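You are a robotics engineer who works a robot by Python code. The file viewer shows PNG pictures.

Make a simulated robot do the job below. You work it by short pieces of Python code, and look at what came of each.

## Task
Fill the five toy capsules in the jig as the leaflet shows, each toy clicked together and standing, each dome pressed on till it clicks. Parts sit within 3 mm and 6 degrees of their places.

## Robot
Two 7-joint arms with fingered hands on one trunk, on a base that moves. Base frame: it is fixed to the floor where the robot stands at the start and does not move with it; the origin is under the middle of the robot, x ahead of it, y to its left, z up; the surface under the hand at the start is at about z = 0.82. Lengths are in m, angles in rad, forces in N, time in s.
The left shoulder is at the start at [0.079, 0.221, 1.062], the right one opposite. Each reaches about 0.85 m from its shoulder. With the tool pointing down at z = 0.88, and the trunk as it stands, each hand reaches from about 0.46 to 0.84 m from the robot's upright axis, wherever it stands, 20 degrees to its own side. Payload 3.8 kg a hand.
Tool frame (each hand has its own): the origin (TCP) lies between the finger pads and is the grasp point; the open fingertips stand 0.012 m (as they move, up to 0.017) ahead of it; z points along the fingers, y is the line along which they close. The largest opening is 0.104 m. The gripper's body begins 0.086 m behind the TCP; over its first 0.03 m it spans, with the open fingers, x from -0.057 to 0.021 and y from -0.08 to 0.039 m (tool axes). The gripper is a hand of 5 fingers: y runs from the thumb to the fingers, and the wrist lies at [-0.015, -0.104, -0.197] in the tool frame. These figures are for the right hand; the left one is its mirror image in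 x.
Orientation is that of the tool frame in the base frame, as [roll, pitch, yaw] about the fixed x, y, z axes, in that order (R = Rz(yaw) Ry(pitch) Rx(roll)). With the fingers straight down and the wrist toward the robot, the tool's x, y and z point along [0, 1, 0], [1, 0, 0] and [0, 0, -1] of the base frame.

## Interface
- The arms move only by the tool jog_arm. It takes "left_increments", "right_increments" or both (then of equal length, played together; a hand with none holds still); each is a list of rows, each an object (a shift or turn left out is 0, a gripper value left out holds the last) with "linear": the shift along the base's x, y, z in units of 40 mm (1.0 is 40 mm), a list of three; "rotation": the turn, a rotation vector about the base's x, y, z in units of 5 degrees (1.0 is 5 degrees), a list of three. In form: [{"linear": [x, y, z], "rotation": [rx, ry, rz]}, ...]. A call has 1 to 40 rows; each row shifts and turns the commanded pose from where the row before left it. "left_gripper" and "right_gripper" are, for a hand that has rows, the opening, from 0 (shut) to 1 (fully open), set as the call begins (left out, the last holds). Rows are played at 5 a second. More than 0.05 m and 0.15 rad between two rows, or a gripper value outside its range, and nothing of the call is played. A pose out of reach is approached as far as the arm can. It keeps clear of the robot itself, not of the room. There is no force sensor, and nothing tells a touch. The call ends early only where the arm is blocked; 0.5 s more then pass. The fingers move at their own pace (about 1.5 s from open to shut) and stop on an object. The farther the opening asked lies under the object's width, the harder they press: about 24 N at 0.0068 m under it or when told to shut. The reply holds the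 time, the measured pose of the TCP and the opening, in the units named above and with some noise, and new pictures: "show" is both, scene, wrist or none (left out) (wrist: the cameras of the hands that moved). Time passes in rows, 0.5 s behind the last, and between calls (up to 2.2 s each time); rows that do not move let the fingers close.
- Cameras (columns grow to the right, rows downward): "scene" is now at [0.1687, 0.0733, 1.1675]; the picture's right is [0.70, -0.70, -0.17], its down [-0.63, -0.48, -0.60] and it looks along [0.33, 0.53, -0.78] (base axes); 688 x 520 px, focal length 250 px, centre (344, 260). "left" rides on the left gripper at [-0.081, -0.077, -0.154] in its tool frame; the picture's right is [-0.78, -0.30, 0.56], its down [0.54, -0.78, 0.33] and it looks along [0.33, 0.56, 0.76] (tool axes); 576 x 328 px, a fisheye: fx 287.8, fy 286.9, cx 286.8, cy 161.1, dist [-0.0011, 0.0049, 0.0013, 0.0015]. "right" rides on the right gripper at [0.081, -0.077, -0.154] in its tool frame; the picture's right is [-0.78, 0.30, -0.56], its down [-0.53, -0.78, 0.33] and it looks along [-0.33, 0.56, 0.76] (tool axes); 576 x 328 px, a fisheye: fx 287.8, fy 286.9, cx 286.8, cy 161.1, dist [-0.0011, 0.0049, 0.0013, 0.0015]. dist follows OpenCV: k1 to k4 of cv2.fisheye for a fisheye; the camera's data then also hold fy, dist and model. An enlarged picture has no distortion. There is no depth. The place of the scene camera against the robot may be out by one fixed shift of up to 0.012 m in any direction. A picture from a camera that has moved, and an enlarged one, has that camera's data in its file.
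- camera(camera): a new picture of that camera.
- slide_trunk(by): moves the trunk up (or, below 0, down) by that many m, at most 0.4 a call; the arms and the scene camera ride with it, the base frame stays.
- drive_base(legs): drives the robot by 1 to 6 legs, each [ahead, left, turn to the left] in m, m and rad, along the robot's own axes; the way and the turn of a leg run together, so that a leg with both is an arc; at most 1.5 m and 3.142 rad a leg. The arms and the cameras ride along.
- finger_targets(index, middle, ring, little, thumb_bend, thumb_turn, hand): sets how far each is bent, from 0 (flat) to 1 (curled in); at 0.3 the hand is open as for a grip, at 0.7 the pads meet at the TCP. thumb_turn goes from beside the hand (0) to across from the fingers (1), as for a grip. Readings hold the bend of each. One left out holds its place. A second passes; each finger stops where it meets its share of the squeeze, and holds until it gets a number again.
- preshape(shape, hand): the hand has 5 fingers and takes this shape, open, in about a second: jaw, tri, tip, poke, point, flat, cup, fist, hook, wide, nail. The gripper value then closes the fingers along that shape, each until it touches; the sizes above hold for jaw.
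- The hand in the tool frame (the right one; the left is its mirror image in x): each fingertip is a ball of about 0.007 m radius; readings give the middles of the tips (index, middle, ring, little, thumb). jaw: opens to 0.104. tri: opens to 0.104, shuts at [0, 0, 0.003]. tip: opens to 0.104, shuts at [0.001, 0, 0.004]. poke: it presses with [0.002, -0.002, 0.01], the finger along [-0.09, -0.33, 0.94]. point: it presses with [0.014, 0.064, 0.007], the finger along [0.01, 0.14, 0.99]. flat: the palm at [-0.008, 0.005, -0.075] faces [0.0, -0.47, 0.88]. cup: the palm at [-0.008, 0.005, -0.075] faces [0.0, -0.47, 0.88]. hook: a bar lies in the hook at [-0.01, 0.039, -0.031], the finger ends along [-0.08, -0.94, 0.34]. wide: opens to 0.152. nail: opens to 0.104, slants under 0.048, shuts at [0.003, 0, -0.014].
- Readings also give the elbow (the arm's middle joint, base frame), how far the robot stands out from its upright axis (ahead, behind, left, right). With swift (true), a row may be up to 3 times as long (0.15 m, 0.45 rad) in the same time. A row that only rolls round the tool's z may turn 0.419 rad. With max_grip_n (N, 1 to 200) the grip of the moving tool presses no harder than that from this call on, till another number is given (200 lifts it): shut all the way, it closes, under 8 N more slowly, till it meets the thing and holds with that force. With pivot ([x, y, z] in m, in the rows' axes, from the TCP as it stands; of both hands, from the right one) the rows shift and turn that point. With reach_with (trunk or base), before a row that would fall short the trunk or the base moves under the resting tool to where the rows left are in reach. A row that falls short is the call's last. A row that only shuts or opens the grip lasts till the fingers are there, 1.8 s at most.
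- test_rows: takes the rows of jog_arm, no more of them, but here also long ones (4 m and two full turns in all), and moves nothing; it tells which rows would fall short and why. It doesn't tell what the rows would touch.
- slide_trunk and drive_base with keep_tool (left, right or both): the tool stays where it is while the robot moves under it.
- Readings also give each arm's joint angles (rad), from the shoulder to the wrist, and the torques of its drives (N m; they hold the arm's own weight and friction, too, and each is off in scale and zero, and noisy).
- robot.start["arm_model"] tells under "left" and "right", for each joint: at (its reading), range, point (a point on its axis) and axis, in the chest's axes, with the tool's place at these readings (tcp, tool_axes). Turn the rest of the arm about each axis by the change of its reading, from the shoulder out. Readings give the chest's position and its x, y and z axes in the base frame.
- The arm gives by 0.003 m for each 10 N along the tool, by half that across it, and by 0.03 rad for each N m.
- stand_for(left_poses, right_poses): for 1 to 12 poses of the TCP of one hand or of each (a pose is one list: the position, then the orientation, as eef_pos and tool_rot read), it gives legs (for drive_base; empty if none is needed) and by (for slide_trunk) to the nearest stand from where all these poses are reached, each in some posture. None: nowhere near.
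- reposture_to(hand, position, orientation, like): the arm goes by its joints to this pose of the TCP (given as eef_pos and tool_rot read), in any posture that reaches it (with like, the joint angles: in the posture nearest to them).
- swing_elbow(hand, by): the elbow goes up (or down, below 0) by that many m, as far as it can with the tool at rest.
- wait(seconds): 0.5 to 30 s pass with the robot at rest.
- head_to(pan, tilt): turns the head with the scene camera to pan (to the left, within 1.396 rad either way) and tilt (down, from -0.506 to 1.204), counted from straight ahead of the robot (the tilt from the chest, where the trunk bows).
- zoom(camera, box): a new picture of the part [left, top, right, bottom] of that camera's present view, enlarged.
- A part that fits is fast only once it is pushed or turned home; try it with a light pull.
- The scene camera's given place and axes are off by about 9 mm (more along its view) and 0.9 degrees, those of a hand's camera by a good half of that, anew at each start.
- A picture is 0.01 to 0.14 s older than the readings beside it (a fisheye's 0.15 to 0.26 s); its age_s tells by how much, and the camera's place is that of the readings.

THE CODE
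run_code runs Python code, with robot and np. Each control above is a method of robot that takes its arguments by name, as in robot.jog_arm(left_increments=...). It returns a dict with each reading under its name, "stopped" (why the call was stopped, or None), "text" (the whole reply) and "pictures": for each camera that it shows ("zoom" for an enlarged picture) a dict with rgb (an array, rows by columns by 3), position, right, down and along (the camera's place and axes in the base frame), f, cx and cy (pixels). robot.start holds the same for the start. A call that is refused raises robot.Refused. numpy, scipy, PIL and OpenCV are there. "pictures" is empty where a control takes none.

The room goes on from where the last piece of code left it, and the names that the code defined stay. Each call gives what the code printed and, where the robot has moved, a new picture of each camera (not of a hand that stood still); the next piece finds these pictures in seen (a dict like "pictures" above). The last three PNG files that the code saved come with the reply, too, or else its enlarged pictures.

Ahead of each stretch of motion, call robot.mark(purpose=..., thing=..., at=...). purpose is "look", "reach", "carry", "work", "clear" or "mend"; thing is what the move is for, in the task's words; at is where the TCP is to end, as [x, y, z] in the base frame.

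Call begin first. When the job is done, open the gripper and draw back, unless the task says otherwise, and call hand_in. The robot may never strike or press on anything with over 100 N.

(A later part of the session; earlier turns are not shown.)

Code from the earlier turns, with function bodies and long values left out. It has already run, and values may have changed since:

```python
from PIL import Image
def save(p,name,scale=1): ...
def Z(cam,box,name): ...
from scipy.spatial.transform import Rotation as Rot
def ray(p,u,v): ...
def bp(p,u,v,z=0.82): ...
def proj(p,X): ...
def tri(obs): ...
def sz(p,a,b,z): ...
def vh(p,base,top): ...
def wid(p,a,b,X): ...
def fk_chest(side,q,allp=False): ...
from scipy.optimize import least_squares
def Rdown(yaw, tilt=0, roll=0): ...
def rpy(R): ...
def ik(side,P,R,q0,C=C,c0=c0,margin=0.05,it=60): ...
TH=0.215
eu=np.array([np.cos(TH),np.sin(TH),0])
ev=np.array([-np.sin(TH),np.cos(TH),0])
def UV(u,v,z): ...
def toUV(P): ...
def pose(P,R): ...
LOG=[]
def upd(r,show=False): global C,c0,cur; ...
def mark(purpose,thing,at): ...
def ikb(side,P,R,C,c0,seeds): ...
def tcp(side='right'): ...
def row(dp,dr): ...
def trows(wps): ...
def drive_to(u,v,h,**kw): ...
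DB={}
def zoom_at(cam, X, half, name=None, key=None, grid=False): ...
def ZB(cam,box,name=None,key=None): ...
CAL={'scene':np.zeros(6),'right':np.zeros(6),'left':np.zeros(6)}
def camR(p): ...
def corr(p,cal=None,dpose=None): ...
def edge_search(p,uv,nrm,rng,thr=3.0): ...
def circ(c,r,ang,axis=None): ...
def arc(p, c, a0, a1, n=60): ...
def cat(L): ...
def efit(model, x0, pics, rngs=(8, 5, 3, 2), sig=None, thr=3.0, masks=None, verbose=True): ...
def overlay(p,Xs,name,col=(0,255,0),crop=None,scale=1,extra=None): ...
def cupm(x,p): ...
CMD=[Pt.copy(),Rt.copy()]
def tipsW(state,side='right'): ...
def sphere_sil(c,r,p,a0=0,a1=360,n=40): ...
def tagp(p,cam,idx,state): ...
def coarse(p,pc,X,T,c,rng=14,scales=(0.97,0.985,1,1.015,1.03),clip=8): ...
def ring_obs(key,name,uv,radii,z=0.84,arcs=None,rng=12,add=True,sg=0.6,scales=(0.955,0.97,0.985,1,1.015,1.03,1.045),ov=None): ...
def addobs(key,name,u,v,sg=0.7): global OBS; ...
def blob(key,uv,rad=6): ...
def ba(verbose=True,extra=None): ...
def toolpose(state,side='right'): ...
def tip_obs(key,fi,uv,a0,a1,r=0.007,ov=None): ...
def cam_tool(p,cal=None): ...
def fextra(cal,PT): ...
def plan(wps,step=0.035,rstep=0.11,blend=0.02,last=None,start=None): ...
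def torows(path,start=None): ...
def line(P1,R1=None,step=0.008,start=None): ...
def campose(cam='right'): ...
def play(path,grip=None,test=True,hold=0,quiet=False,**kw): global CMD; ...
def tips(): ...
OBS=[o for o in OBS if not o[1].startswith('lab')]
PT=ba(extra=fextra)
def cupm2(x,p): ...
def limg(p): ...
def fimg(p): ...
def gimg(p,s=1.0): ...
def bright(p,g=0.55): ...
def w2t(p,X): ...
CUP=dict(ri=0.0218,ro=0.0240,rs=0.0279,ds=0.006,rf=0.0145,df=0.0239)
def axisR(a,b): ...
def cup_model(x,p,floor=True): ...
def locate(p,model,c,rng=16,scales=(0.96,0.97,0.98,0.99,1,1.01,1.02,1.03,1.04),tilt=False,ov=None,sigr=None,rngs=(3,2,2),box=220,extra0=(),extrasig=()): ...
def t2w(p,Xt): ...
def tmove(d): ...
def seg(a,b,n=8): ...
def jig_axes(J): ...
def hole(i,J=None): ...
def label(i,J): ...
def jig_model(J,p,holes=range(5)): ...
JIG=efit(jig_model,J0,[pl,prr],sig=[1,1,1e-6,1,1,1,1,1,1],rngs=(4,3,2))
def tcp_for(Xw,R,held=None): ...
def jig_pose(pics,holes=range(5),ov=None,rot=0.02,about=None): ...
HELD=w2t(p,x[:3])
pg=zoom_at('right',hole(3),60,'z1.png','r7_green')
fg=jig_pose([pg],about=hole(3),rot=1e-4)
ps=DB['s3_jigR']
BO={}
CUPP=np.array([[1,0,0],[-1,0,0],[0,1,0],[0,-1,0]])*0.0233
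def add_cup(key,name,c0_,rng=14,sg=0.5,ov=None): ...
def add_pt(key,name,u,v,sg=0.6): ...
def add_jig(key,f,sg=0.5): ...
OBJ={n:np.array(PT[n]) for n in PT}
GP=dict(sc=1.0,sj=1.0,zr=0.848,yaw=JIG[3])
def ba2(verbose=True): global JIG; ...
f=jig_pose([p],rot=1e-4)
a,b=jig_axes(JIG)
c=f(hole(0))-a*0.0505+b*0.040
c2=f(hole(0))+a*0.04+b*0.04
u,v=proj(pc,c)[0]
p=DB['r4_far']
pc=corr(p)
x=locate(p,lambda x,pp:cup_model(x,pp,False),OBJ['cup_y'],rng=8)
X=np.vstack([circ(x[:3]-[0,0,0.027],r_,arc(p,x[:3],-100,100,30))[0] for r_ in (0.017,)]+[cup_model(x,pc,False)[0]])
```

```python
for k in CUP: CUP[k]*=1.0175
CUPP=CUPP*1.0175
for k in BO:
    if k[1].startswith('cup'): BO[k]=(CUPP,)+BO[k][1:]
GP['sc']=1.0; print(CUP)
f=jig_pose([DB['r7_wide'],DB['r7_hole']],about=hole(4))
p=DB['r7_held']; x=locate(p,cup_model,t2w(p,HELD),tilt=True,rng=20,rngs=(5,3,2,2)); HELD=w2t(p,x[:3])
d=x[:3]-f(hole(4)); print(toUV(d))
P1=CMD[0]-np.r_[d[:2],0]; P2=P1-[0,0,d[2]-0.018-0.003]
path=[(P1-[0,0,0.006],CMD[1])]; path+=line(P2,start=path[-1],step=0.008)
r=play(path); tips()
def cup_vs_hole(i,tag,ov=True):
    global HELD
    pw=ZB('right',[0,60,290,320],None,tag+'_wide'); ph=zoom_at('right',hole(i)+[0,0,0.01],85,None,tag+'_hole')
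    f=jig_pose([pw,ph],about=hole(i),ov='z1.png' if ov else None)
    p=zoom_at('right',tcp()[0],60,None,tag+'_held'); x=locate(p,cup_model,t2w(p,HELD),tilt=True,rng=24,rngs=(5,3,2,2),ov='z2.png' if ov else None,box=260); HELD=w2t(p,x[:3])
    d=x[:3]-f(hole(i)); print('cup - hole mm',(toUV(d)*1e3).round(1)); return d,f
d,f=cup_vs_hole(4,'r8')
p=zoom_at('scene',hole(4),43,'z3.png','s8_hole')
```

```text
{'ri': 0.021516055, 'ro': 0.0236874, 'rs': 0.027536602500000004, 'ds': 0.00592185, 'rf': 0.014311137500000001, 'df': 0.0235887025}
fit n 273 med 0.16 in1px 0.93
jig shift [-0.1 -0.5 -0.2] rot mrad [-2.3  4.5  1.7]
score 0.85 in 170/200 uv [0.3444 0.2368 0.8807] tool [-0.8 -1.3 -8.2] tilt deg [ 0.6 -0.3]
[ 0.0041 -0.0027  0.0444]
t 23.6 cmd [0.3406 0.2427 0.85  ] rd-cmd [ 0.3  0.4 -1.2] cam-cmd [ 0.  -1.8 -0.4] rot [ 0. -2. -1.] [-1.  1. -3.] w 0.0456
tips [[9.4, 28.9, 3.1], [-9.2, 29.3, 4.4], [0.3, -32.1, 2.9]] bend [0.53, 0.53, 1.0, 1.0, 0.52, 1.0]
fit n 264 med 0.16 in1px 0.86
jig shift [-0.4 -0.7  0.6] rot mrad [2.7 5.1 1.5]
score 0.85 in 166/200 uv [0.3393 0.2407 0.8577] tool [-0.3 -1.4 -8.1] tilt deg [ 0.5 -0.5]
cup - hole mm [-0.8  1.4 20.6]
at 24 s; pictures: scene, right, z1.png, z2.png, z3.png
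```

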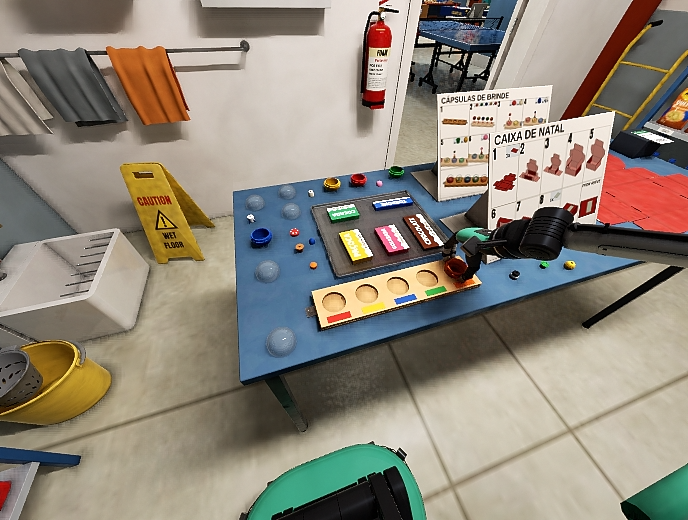

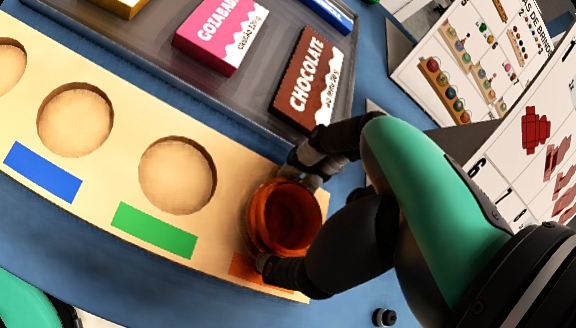

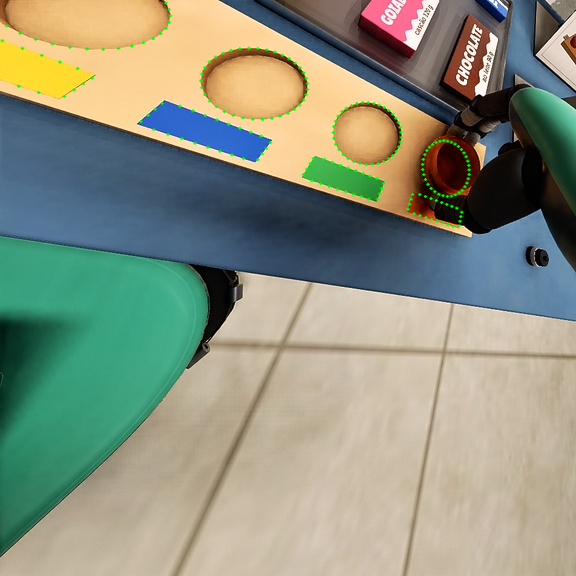

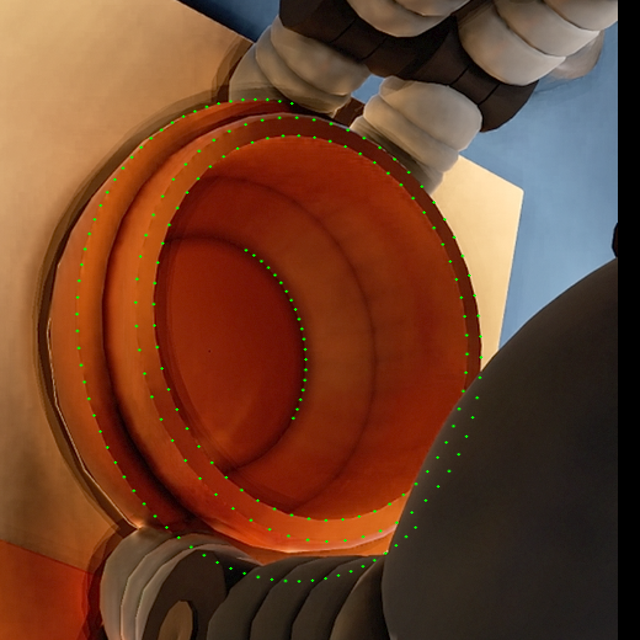

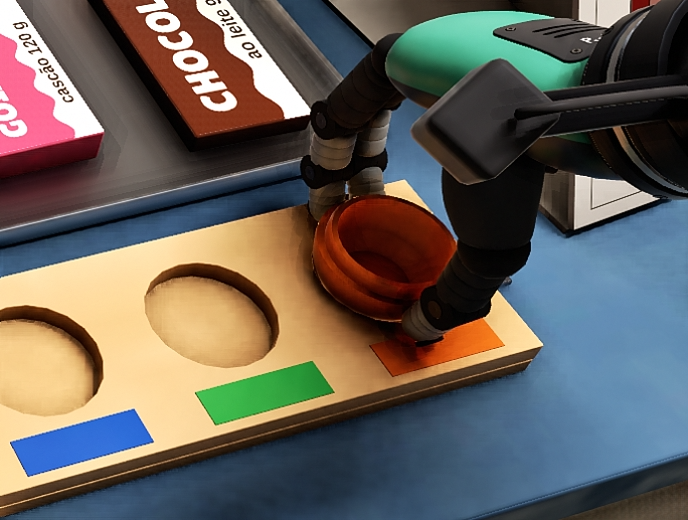

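```python
r=play([(CMD[0]+eu*0.001-ev*0.0015-[0,0,0.001],CMD[1])])
mark('clear','orange capsule cup',CMD[0]+[0,0,0.04])
r=play([],grip=0.072,hold=1); tips()
d,f=cup_vs_hole(4,'r9')
p=zoom_at('scene',hole(4),43,None,'s9_hole'); fs=jig_pose([p],rot=1e-4); xs=locate(p,cup_model,hole(4)+[0,0,0.018],tilt=True,ov='z3.png',box=120)
o,dd=ray(corr(p),*proj(corr(p),xs[:3])[0]); print(toUV(o+dd*(fs(hole(4))[2]+0.018-o[2])/dd[2]-fs(hole(4))),toUV(dd))
```

```text
t 24.1 cmd [0.3416 0.2412 0.849 ] rd-cmd [ 0.8  0.2 -0.1] cam-cmd [ 0.9 -0.9  0.4] rot [ 0. -2. -1.] [-2. -0. -2.] w 0.0461
t 25.8 cmd [0.3416 0.2412 0.849 ] rd-cmd [ 0.1 -0.3 -1.1] cam-cmd [ 0.8 -1.6 -2. ] rot [ 0. -2. -1.] [-2.  1. -3.] w 0.073
tips [[8.9, 44.0, 4.0], [-8.3, 43.8, 3.3], [0.4, -44.3, 3.1]] bend [0.42, 0.42, 0.95, 0.97, 0.41, 0.99]
fit n 265 med 0.2 in1px 0.88
jig shift [ 1.2  0.  -1.6] rot mrad [2.6 4.4 2.4]
score 0.92 in 182/200 uv [0.3406 0.2396 0.8543] tool [-0.2 -1.9 -7.4] tilt deg [ 0.1 -0.1]
cup - hole mm [-1.1 -0.4 19.4]
fit n 164 med 0.22 in1px 0.96
jig shift [ 1.3 -0.9 -2.3] rot mrad [ 0.  0. -0.]
score 0.93 in 178/200 uv [0.3407 0.2387 0.8532] tilt deg [0.4 0.1]
[-0.0003 -0.0013  0.018 ] [ 0.4372 -0.583  -0.6848]
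at 26 s; pictures: scene, right, z1.png, z2.png, z3.png
```

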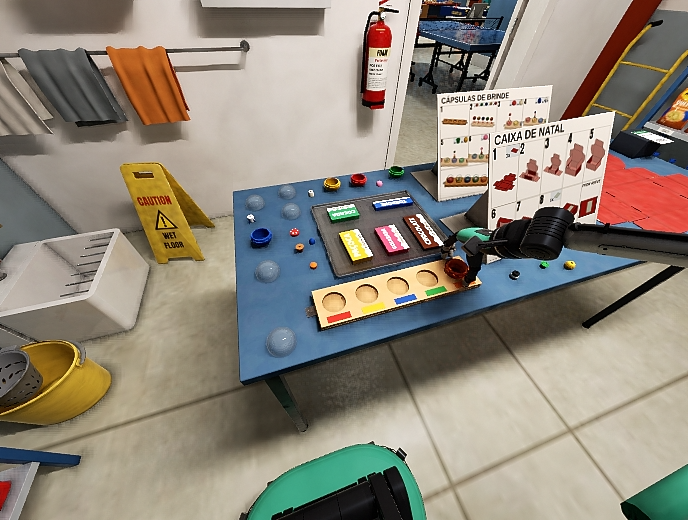

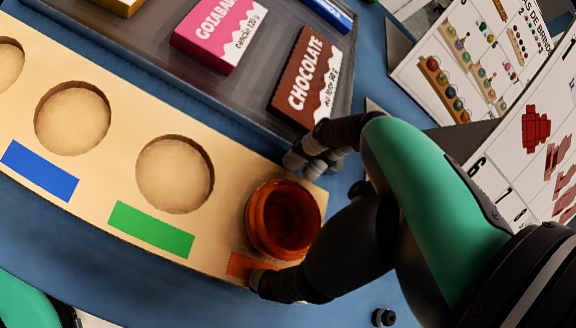

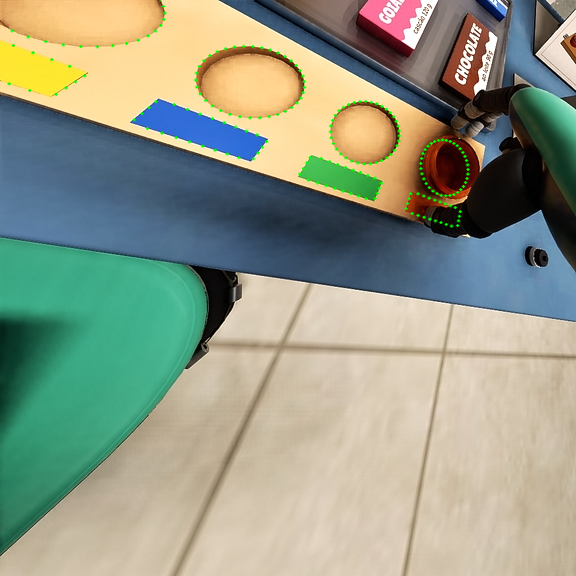

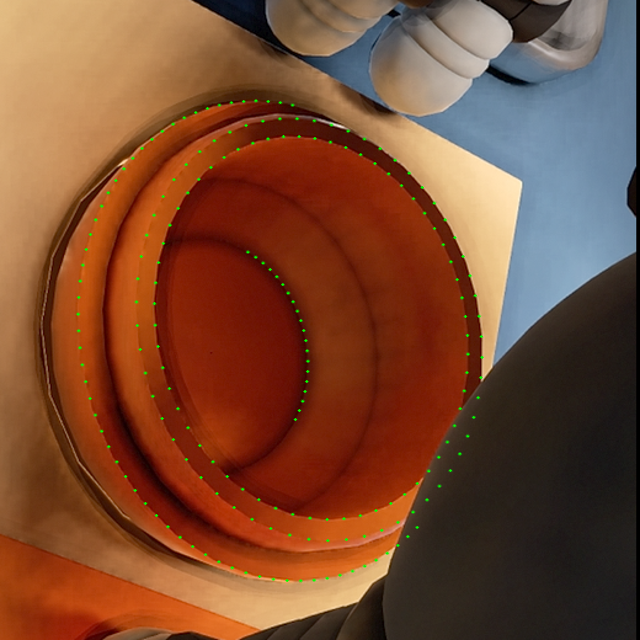

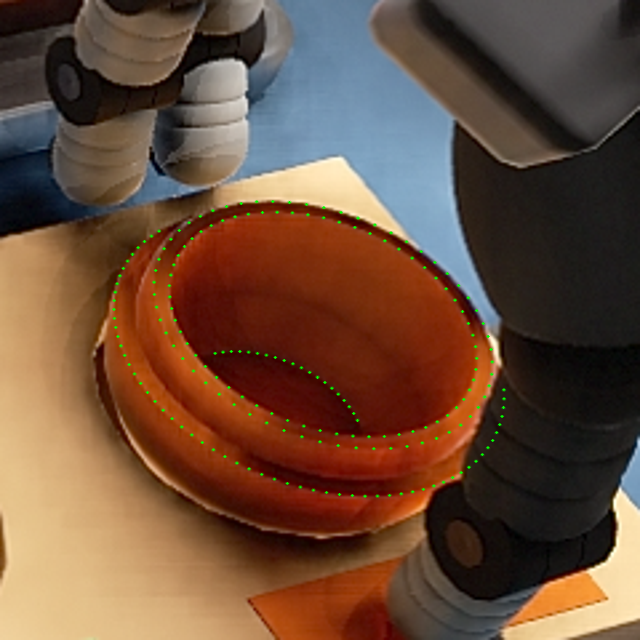

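```python
add_jig('r9_wide',f); add_jig('s9_hole',fs); OBJ['seat4']=f(hole(4))+d
ZT=0.820; ZR=0.847
Rg=Rdown(TH+0.3); X=OBJ['cup_b']
mark('reach','blue capsule cup',[X[0],X[1],0.8435])
path=plan([(CMD[0]+[0,0,0.028],CMD[1]),(CMD[0]+[0,0,0.05]+ev*0.03+eu*0.015,CMD[1]),(np.r_[X[:2],0.897]-ev*0.03-eu*0.015,Rg),(np.r_[X[:2],0.875],Rg)],step=0.04)
r=play(path)
p=zoom_at('right',X,60,None,'r10_cup'); x=locate(p,cup_model,X,tilt=True,rng=24,ov='z1.png',box=260)
```

```text
t 29.5 cmd [0.5905 0.6693 0.875 ] rd-cmd [-0.5 -0.4 -3.8] cam-cmd [-1.1 -1.2 -3.8] rot [4. 4. 4.] [3. 4. 4.] w 0.0729
score 0.92 in 182/200 uv [0.5899 0.6689 0.8477] tool [ 0.5  0.8 23.5] tilt deg [ 0.3 -0. ]
at 30 s; pictures: scene, right, z1.png
```

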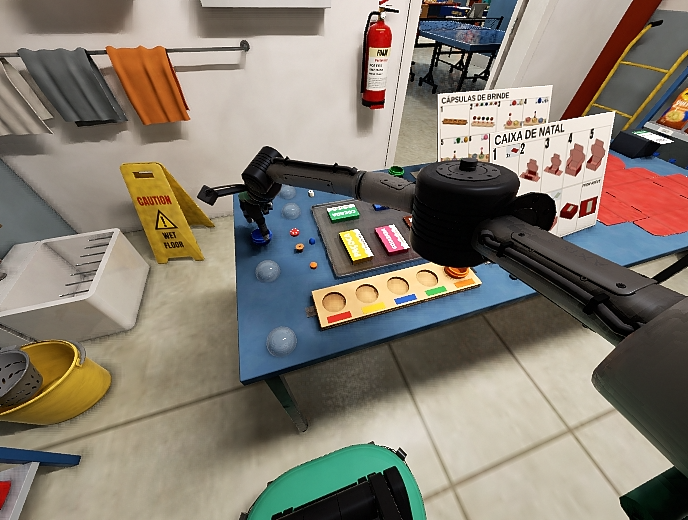

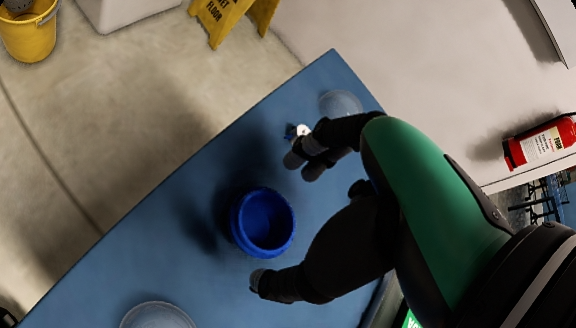

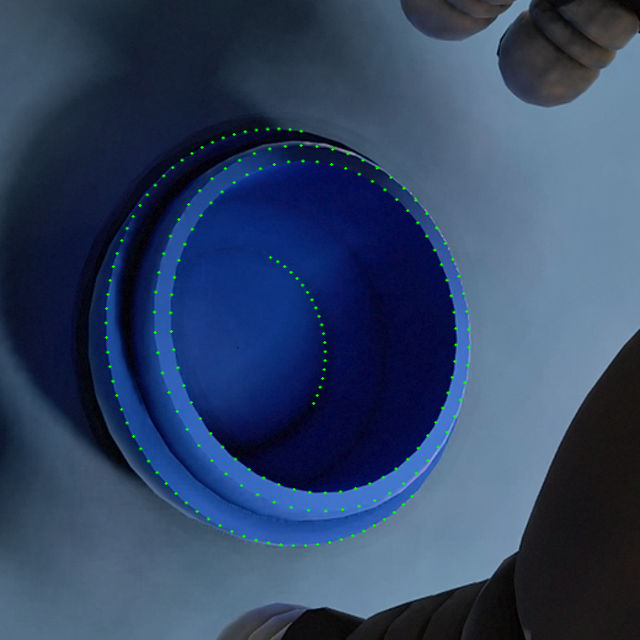

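```python
BO[('r10_cup','cup_b')]=(CUPP,proj(corr(p),x[:3]+CUPP),0.5)
GRIP_CUP=np.array([-0.0003,-0.0014,-0.0035])
def grasp_cup(p,x,tag):
    global HELD
    d=x[:3]-t2w(p,GRIP_CUP)
    P1=CMD[0]+np.r_[d[:2],-0.008]; path=[(P1,CMD[1])]; path+=line(CMD[0]+d,start=path[-1],step=0.009)
    play(path); play([],grip=0.0,hold=1,max_grip_n=8); tips()
    p=zoom_at('right',tcp()[0],60,None,tag+'_held'); x=locate(p,cup_model,t2w(p,GRIP_CUP),tilt=True,rng=26,rngs=(5,3,2,2),ov='z1.png',box=260); HELD=w2t(p,x[:3])
    assert 0.04<cur['right_grip_width']<0.058
grasp_cup(p,x,'r11')
def carry_cup(i,yaw,name,zc=0.897):
    Rp=Rdown(TH+yaw); H=hole(i); Pp=tcp_for(H+[0,0,0.0194+0.014],Rp)
    mark('carry',name,tcp_for(H+[0,0,0.0194],Rp))
    dd=Pp-CMD[0]; dd[2]=0; dd/=np.linalg.norm(dd)
    play(plan([(CMD[0]+[0,0,0.03],CMD[1]),(np.r_[CMD[0][:2],zc]+dd*0.03,CMD[1]),(np.r_[Pp[:2],zc]-dd*0.025,Rp),(Pp+[0,0,0.012],Rp),(Pp,Rp)],step=0.04))
carry_cup(2,0.0,'blue capsule cup')
d,f=cup_vs_hole(2,'r12')
```

```text
t 30.7 cmd [0.5922 0.6708 0.848 ] rd-cmd [-1.7  0.4 -1.1] cam-cmd [-0.7  0.2 -0.8] rot [5. 3. 4.] [4. 3. 5.] w 0.0729
t 32.2 cmd [0.5922 0.6708 0.848 ] rd-cmd [-1.6 -0.1 -0.9] cam-cmd [-0.7 -0.4 -0.6] rot [3. 2. 4.] [3. 2. 4.] w 0.0472
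tips [[8.9, 29.6, 4.8], [-8.5, 28.6, 3.5], [-0.2, -34.2, 2.8]] bend [0.54, 0.53, 0.96, 0.97, 0.51, 1.0]
score 0.83 in 172/200 uv [0.5881 0.6678 0.8476] tool [-1.5 -4.1 -0.2] tilt deg [ 0.3 -0. ]
t 36.1 cmd [0.3446 0.3915 0.8697] rd-cmd [-0.3  0.8 -1. ] cam-cmd [ 0.5 -0.1 -0.9] rot [-2. -3. -2.] [-4. -2. -2.] w 0.0001
fit n 401 med 0.2 in1px 0.93
jig shift [1.3 0.5 0.6] rot mrad [-1.4  5.   0.7]
score 0.40 in 52/200 uv [0.346  0.3906 0.8618] tool [-0.8  0.9  6.9] tilt deg [-0.8  0.9]
cup - hole mm [ 4.2  0.1 24.7]
at 36 s; pictures: scene, right, z1.png, z2.png
```

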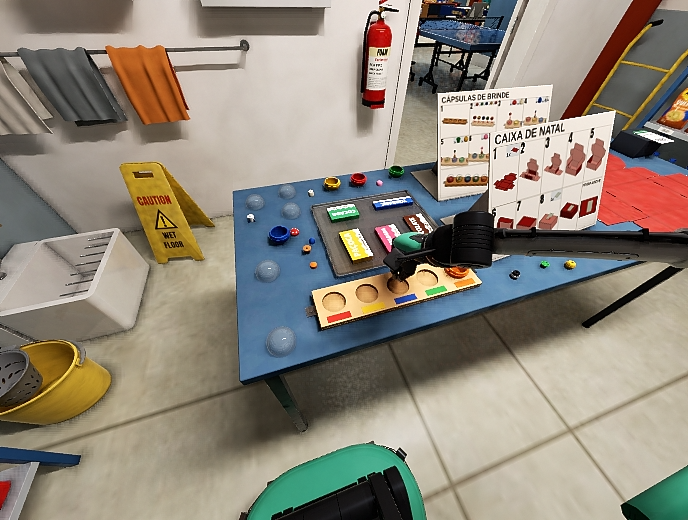

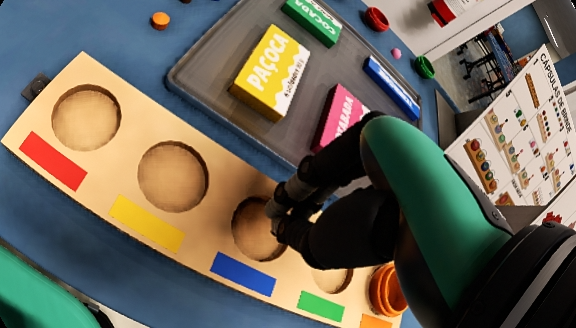

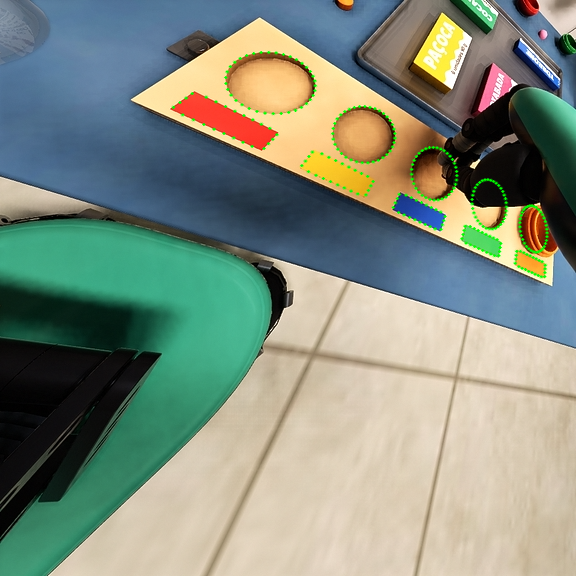

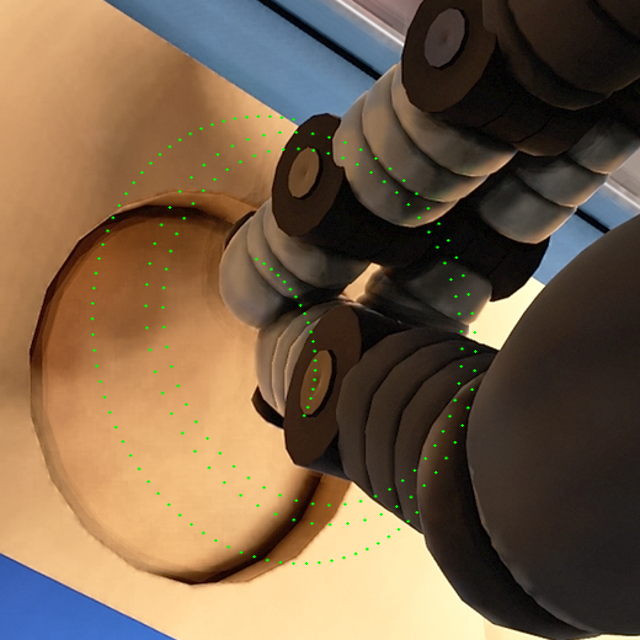

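```python
for i,s in enumerate(LOG[-8:]): print(s['time_s'],s['chest position'],s['chest axes'][0],s['right_joint angles'],s['right_joint torques'])
p=ZB('scene',[228,195,342,281],'z1.png','s12_toys')
x=locate(p,cup_model,bp(corr(p),302,226,ZR),tilt=True,rng=16,ov='z2.png',box=120)
add_jig('r12_wide',f)
p=ZB('right',[0,0,200,60],'z3.png','r12_toys')
```

```text
22.3 [-0.2281, 0.6114, 1.1946] [0.9727, 0.2115, -0.0953] [1.461, 1.66, -1.747, 2.061, 0.918, -0.71, 0.817] [6.1, 3.59, 7.63, -0.6, -0.4, 0.72, 0.01]
23.6 [-0.2281, 0.6115, 1.1946] [0.9727, 0.2115, -0.0953] [1.419, 1.635, -1.782, 2.049, 0.82, -0.665, 0.906] [6.21, 3.25, 7.2, -0.38, -0.2, 0.66, -0.03]
24.1 [-0.2287, 0.6125, 1.194] [0.9727, 0.2115, -0.095] [1.417, 1.634, -1.782, 2.044, 0.824, -0.661, 0.901] [5.36, 3.19, 6.77, -0.64, -0.39, 0.56, 0.03]
25.8 [-0.2282, 0.6122, 1.194] [0.9727, 0.2115, -0.0954] [1.417, 1.635, -1.782, 2.042, 0.826, -0.66, 0.899] [6.67, 3.34, 7.43, -0.07, -0.32, 0.63, 0.0]
29.5 [-0.2275, 0.6135, 1.195] [0.9727, 0.2115, -0.0957] [1.45, 0.089, -1.58, 0.803, 1.098, -0.827, 0.581] [18.54, 0.0, 5.06, -0.1, -0.29, 0.82, 0.01]
30.7 [-0.2273, 0.6137, 1.195] [0.9727, 0.2115, -0.0958] [1.408, 0.044, -1.578, 0.717, 1.089, -0.78, 0.552] [18.47, -0.5, 4.72, -0.29, -0.27, 0.81, 0.0]
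32.2 [-0.2275, 0.6135, 1.195] [0.9727, 0.2115, -0.0957] [1.408, 0.044, -1.58, 0.717, 1.089, -0.782, 0.552] [18.67, -1.24, 4.81, -0.22, -0.2, 0.76, -0.01]
36.1 [-0.2281, 0.6127, 1.195] [0.9726, 0.2115, -0.0963] [1.408, 1.379, -1.724, 2.255, 0.641, -0.967, 1.201] [8.64, 2.38, 6.96, 0.17, -0.65, 0.48, -0.01]
score 0.96 in 187/200 uv [0.5819 0.6216 0.8485] tilt deg [ 0.2 -0.1]
at 36 s; pictures: z1.png, z2.png, z3.png
```

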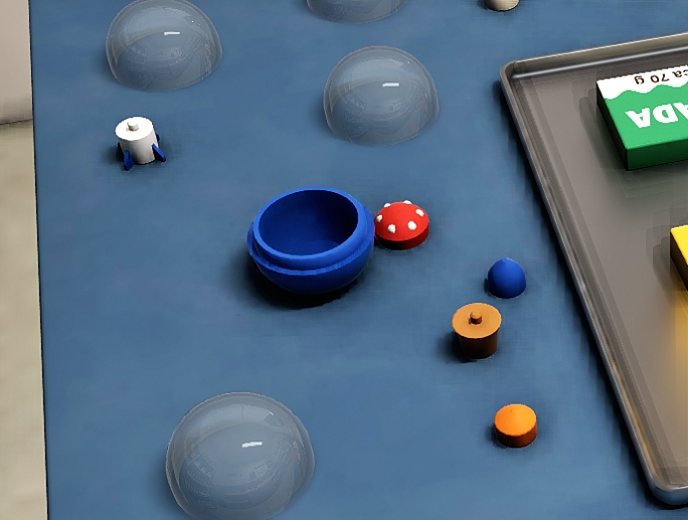

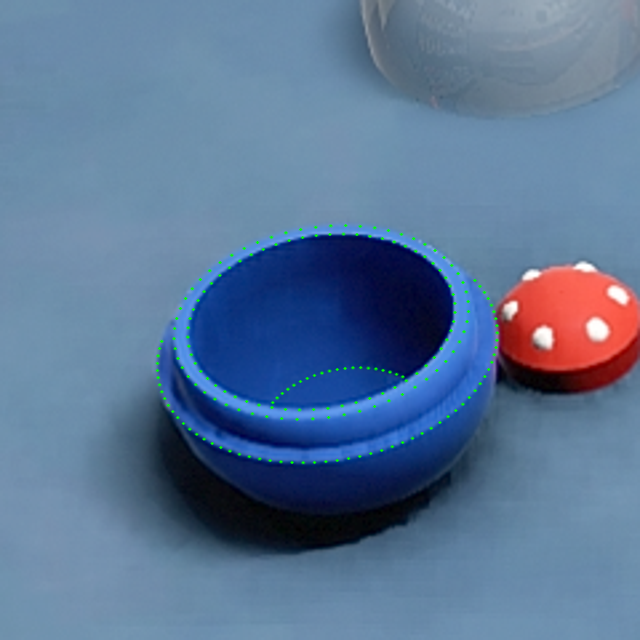

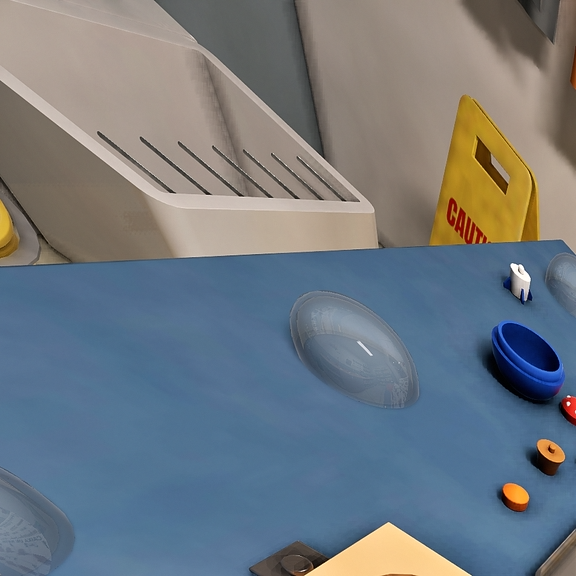

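```python
X=bp(corr(p:=DB['s12_toys']),*proj(corr(p),x[:3])[0],ZR); print(toUV(X))
Rg=Rdown(TH+0.3)
mark('mend','blue capsule cup',[X[0],X[1],0.841])
path=plan([(np.r_[CMD[0][:2],0.895]+ev*0.025+eu*0.02,CMD[1]),(np.r_[X[:2],0.897]-ev*0.025-eu*0.02,Rg),(np.r_[X[:2],0.88],Rg)],step=0.04)
path+=line(np.r_[X[:2],0.87],start=path[-1],step=0.005)
r=play(path,grip=0.074)
p=zoom_at('right',X,60,None,'r13_cup'); x=locate(p,cup_model,X,tilt=True,rng=24,ov='z1.png',box=260)
```

```text
[0.5837 0.6216 0.847 ]
t 39.8 cmd [0.5837 0.6216 0.87  ] rd-cmd [-0.3 -0.3 -1. ] cam-cmd [-0.7 -0.8 -1.4] rot [-2.  4. -2.] [-2.  2. -2.] w 0.0735
score 0.92 in 181/200 uv [0.5819 0.6208 0.8473] tool [ 0.3 -1.  21.3] tilt deg [ 0.2 -0. ]
at 40 s; pictures: scene, right, z1.png
```

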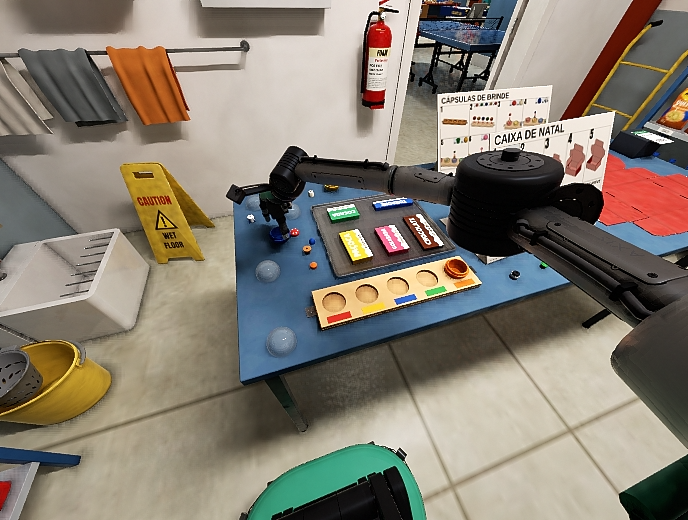

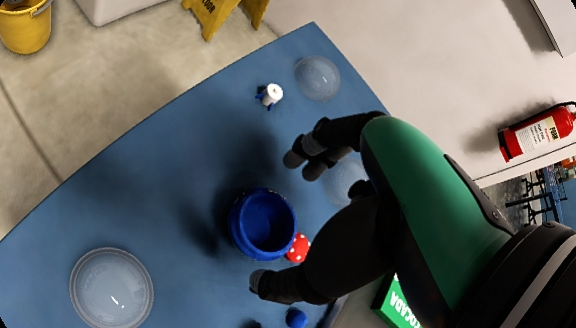

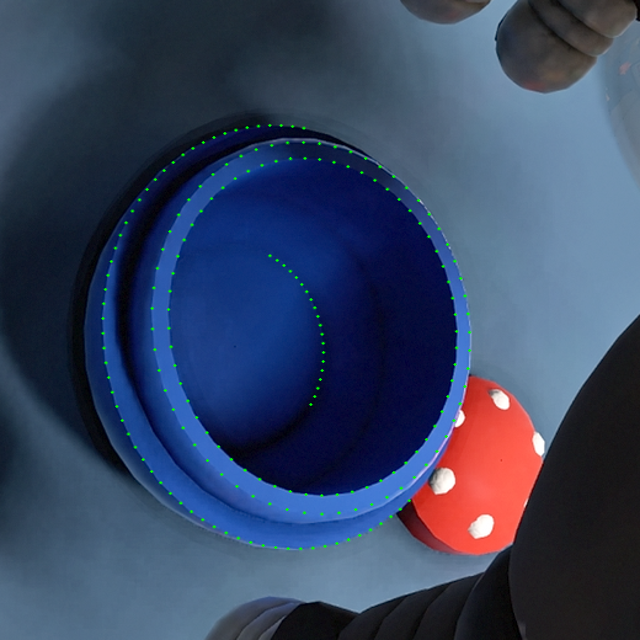

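```python
zoom_at('right',OBJ['rocket'],48,None,'r13_rocket'); zoom_at('right',UV(0.465,0.665,0.83),55,None,'r13_dome'); zoom_at('right',UV(0.545,0.545,0.83),48,None,'r13_nose')
GRIP_CUP=np.array([-0.0003,-0.002,-0.0062])
def grasp_cup(p,x,tag):
    global HELD
    d=x[:3]-t2w(p,GRIP_CUP)
    P1=CMD[0]+np.r_[d[:2],-0.009]; path=[(P1,CMD[1])]; path+=line(CMD[0]+d+[0,0,0.003],start=path[-1],step=0.009)+[(CMD[0]+d,CMD[1])]
    play(path); play([],grip=0.0,hold=1,max_grip_n=8); tips()
    p=zoom_at('right',tcp()[0],60,None,tag+'_held'); x=locate(p,cup_model,t2w(p,GRIP_CUP),tilt=True,rng=26,rngs=(5,3,2,2),ov='z1.png',box=260); HELD=w2t(p,x[:3])
    assert 0.04<cur['right_grip_width']<0.058 and -0.0095<HELD[2]<-0.0045
grasp_cup(p,x,'r14')
def carry_cup(i,yaw,name,zc=0.892):
    Rp=Rdown(TH+yaw); H=hole(i); Pp=tcp_for(H+[0,0,0.0194+0.012],Rp)
    mark('carry',name,tcp_for(H+[0,0,0.0194],Rp))
    dd=Pp-CMD[0]; dd[2]=0; dd/=np.linalg.norm(dd); w=[]
    if CMD[0][2]<zc-0.01: w=[(CMD[0]+[0,0,0.03],CMD[1]),(np.r_[CMD[0][:2],zc]+dd*0.03,CMD[1])]
    path=plan(w+[(np.r_[Pp[:2],zc]-dd*0.025,Rp),(Pp+[0,0,0.009],Rp)],step=0.033); path+=line(Pp,start=path[-1],step=0.005)
    play(path)
carry_cup(2,0.0,'blue capsule cup')
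d,f=cup_vs_hole(2,'r15')
```

```text
t 41.1 cmd [0.5844 0.6224 0.8425] rd-cmd [ 1.1 -1.5  0.5] cam-cmd [ 1.4 -1.8  0.2] rot [-3.  5. -2.] [-4.  3. -2.] w 0.0735
t 42.6 cmd [0.5844 0.6224 0.8425] rd-cmd [ 1.  -1.2 -0. ] cam-cmd [ 1.4 -1.5 -0.3] rot [-3.  5. -2.] [-4.  3. -2.] w 0.0485
tips [[9.3, 30.7, 4.3], [-8.5, 30.3, 4.2], [0.3, -33.0, 3.8]] bend [0.52, 0.52, 0.96, 0.98, 0.5, 1.0]
score 0.86 in 160/200 uv [0.5845 0.6204 0.848 ] tool [-0.2 -1.4 -5.7] tilt deg [ 0.5 -0.1]
t 46.1 cmd [0.3419 0.3901 0.8622] rd-cmd [ 0.5 -1.3  0.5] cam-cmd [-0.8 -1.1  0. ] rot [-1. -3. -1.] [-1. -1. -0.] w 0.0456
fit n 325 med 0.19 in1px 0.88
jig shift [ 0.8 -0.3 -2.8] rot mrad [-1.3  6.4  0.9]
score 0.90 in 181/200 uv [0.3404 0.3887 0.8684] tool [-0.3 -0.7 -6.2] tilt deg [0.1 0.4]
cup - hole mm [-0.9 -1.  34.7]
at 46 s; pictures: scene, right, z1.png, z2.png
```

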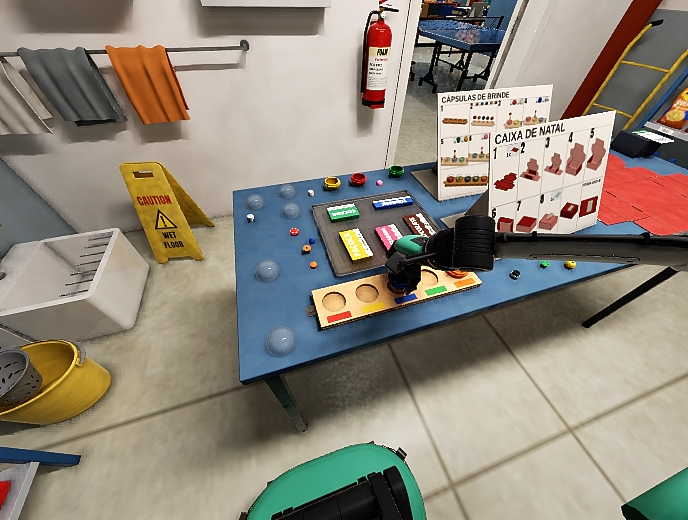

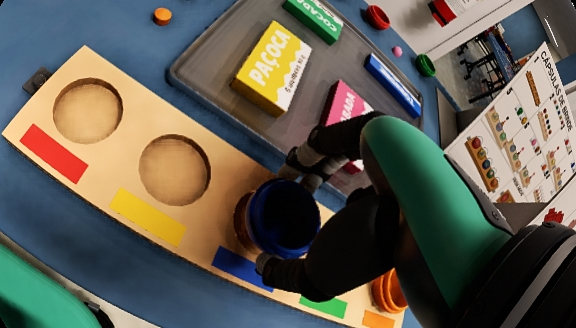

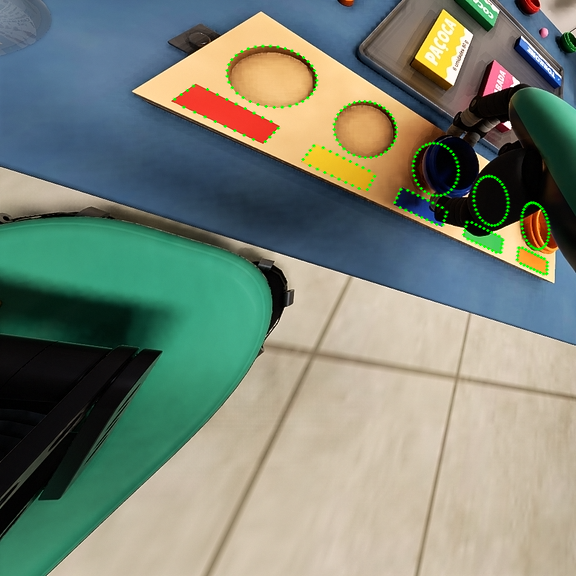

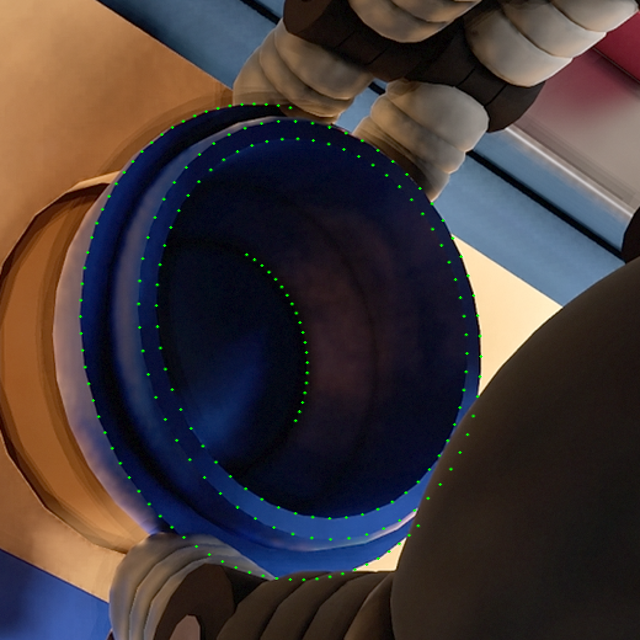

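```python
def is_wood(rgb):
    r_,g,b=[rgb[...,k].astype(float)+1 for k in range(3)]
    return (r_>95)&(g/r_>0.62)&(g/r_<0.97)&(b/r_>0.33)&(b/r_<0.8)
FILLED={4}
def jig_pts(holes_filled):
    L=[];O=[]
    for i in range(5):
        c=hole(i)
        if i not in holes_filled:
            X,T=circ(c,JIG[5],np.linspace(0,2*np.pi,48,endpoint=False)); L.append((X,T)); O.append((X-c)/JIG[5])
        q=label(i,JIG); cc=np.mean(q,0)
        for k in range(4):
            X,T=seg(q[k],q[(k+1)%4],12 if k%2==0 else 5); o=(q[k]+q[(k+1)%4])/2-cc; L.append((X,T)); O.append(np.tile(o/np.linalg.norm(o),(len(X),1)))
    X,T=cat(L); return X,T,np.vstack(O)
def jig_pose(pics,ov=None,rot=0.006,about=None,filled=None,x0=None):
    piv=hole(2) if about is None else about
    X,T,O=jig_pts(FILLED if filled is None else filled)
    def tf(x,X): return (np.array(X)-piv)@Rot.from_rotvec(x[3:6]).as_matrix().T+piv+x[:3]
    pcs=[corr(p) for p in pics]; p=pics[0]; pc=pcs[0]
    def inside(p,uv,m=6): H_,W_=p['rgb'].shape[:2]; return (uv[:,0]>m)&(uv[:,0]<W_-m)&(uv[:,1]>m)&(uv[:,1]<H_-m)
    ins=inside(p,proj(pc,X)); c=X[ins].mean(0)
    sc,cu,s=coarse(p,pc,X[ins],T[ins],c,20,(0.98,0.99,1,1.01,1.02)); o,d=ray(pc,*cu); x=np.r_[o+d*np.linalg.norm(c-o)/s-c,0,0,0]
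    for rng in (6,3,2,2):
        obs=[]
        for p,pc in zip(pics,pcs):
            W=tf(x,X); uv=proj(pc,W); t=proj(pc,W+1e-4*T)-uv; t/=np.linalg.norm(t,axis=1)[:,None]; n=np.c_[-t[:,1],t[:,0]]
            m,ok,_=edge_search(p,uv,n,rng,4); ok&=inside(p,uv)&(((W-pc['position'])@pc['along'])>0.05)
            H_,W_=p['rgb'].shape[:2]
            for k,need in ((0.0015,True),(0.003,True),(-0.0015,False)):
                q=proj(pc,W+O*k); col=p['rgb'][np.clip(q[:,1].astype(int),0,H_-1),np.clip(q[:,0].astype(int),0,W_-1)]
                ok&=is_wood(col) if need else col.max(1)>60
            obs.append((m,n,ok))
        def res(x): return np.concatenate([((proj(pc,tf(x,X[ok]))-m[ok])*n[ok]).sum(1) for pc,(m,n,ok) in zip(pcs,obs) if ok.any()]+[x[3:]/rot*2])
        s=least_squares(res,x,loss='cauchy',f_scale=max(0.5,rng/4),x_scale=1e-3); x=s.x
    e=res(x); print('jig n',len(e),'med',np.median(np.abs(e)).round(2),'shift',(toUV(x[:3])*1e3).round(1),'rot',(x[3:]*1e3).round(1))
    if ov: overlay(pics[0],tf(x,X[obs[0][2]]),ov)
    return lambda X: tf(x,X)
def jig_pics(i,tag):
    ps=[]; p0=robot.camera(camera='right')['pictures']['right']
    for j in range(5):
        c=hole(j)-jig_axes(JIG)[0]*0.02; u,v=proj(p0,c)[0]
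        if 10<u<420 and 10<v<330 and abs(j-i)<=2: ps.append((abs(j-i+1),zoom_at('right',c,70,None,'%s_j%d'%(tag,j))))
    return [p for _,p in sorted(ps,key=lambda a:a[0])]
def cup_vs_hole(i,tag,ov=True):
    global HELD
    f=jig_pose(jig_pics(i,tag),about=hole(i),ov='z1.png' if ov else None)
    p=zoom_at('right',tcp()[0],60,None,tag+'_held'); x=locate(p,cup_model,t2w(p,HELD),tilt=True,rng=24,rngs=(5,3,2,2),ov='z2.png' if ov else None,box=260); HELD=w2t(p,x[:3])
    d=x[:3]-f(hole(i)); print('cup - hole mm',(toUV(d)*1e3).round(1)); return d,f
d,f=cup_vs_hole(2,'r15')
for tag,i in (('r7',4),('r8',4),('r9',4),('r12',2),('r15',2)): jig_pose([DB[tag+'_wide'],DB[tag+'_hole']],about=hole(i))
```

```text
jig n 342 med 0.25 shift [ 0.8 -0.2 -2.6] rot [-1.7  6.3  0.6]
score 0.91 in 181/200 uv [0.3404 0.3887 0.8684] tool [-0.3 -0.7 -6.2] tilt deg [0.1 0.4]
cup - hole mm [-0.9 -1.1 34.5]
jig n 266 med 0.12 shift [-0.1 -0.5 -0.4] rot [-1.1  4.   1.8]
jig n 251 med 0.13 shift [-0.4 -0.6  1. ] rot [0.4 3.8 1. ]
jig n 224 med 0.11 shift [ 0.9  0.  -1.1] rot [0.1 2.7 0.5]
jig n 367 med 0.17 shift [1.3 0.5 0.6] rot [-1.2  3.8  0.8]
jig n 270 med 0.13 shift [ 0.8 -0.3 -2.8] rot [-1.2  2.7  1.1]
at 46 s; pictures: z1.png, z2.png
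```

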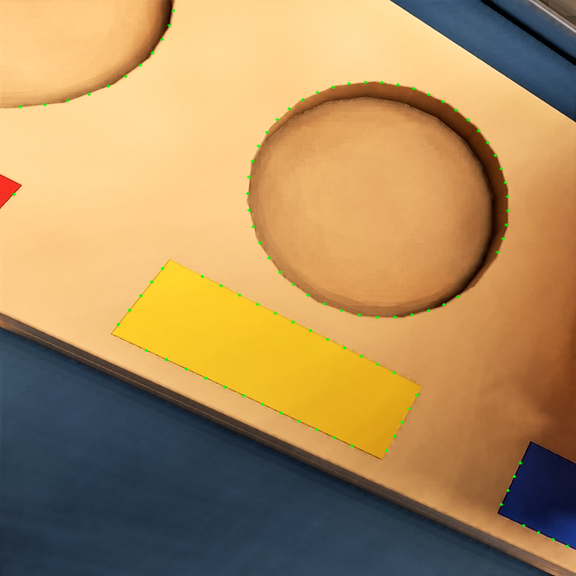

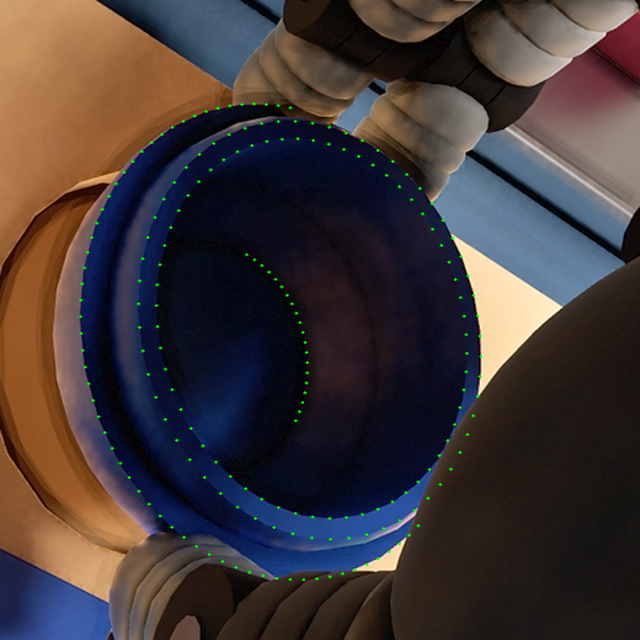

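```python
print(DB['r15_held']['age_s'],DB['r12_held']['age_s'])
P1=CMD[0]-np.r_[d[:2],0]
path=[(P1-[0,0,0.004],CMD[1]),(P1-[0,0,0.009],CMD[1]),(P1-[0,0,0.0122],CMD[1])]
r=play(path,hold=2)
d,f=cup_vs_hole(2,'r16',ov=False)
```

```text
0.191 0.182
t 47.2 cmd [0.3428 0.3912 0.85  ] rd-cmd [1.  0.3 0.6] cam-cmd [ 0.4 -1.5 -1.1] rot [ 1. -3. -1.] [ 1. -2.  1.] w 0.0456
jig n 333 med 0.32 shift [ 0.7 -0.7 -0.8] rot [-0.3  4.4  2.3]
score 0.92 in 182/200 uv [0.3423 0.3893 0.8554] tool [-0.3 -0.9 -6.4] tilt deg [0.2 0.4]
cup - hole mm [ 1.2  0.1 19.6]
at 47 s; pictures: scene, right, 265_zoom.png, 267_zoom.png, 269_zoom.png
```

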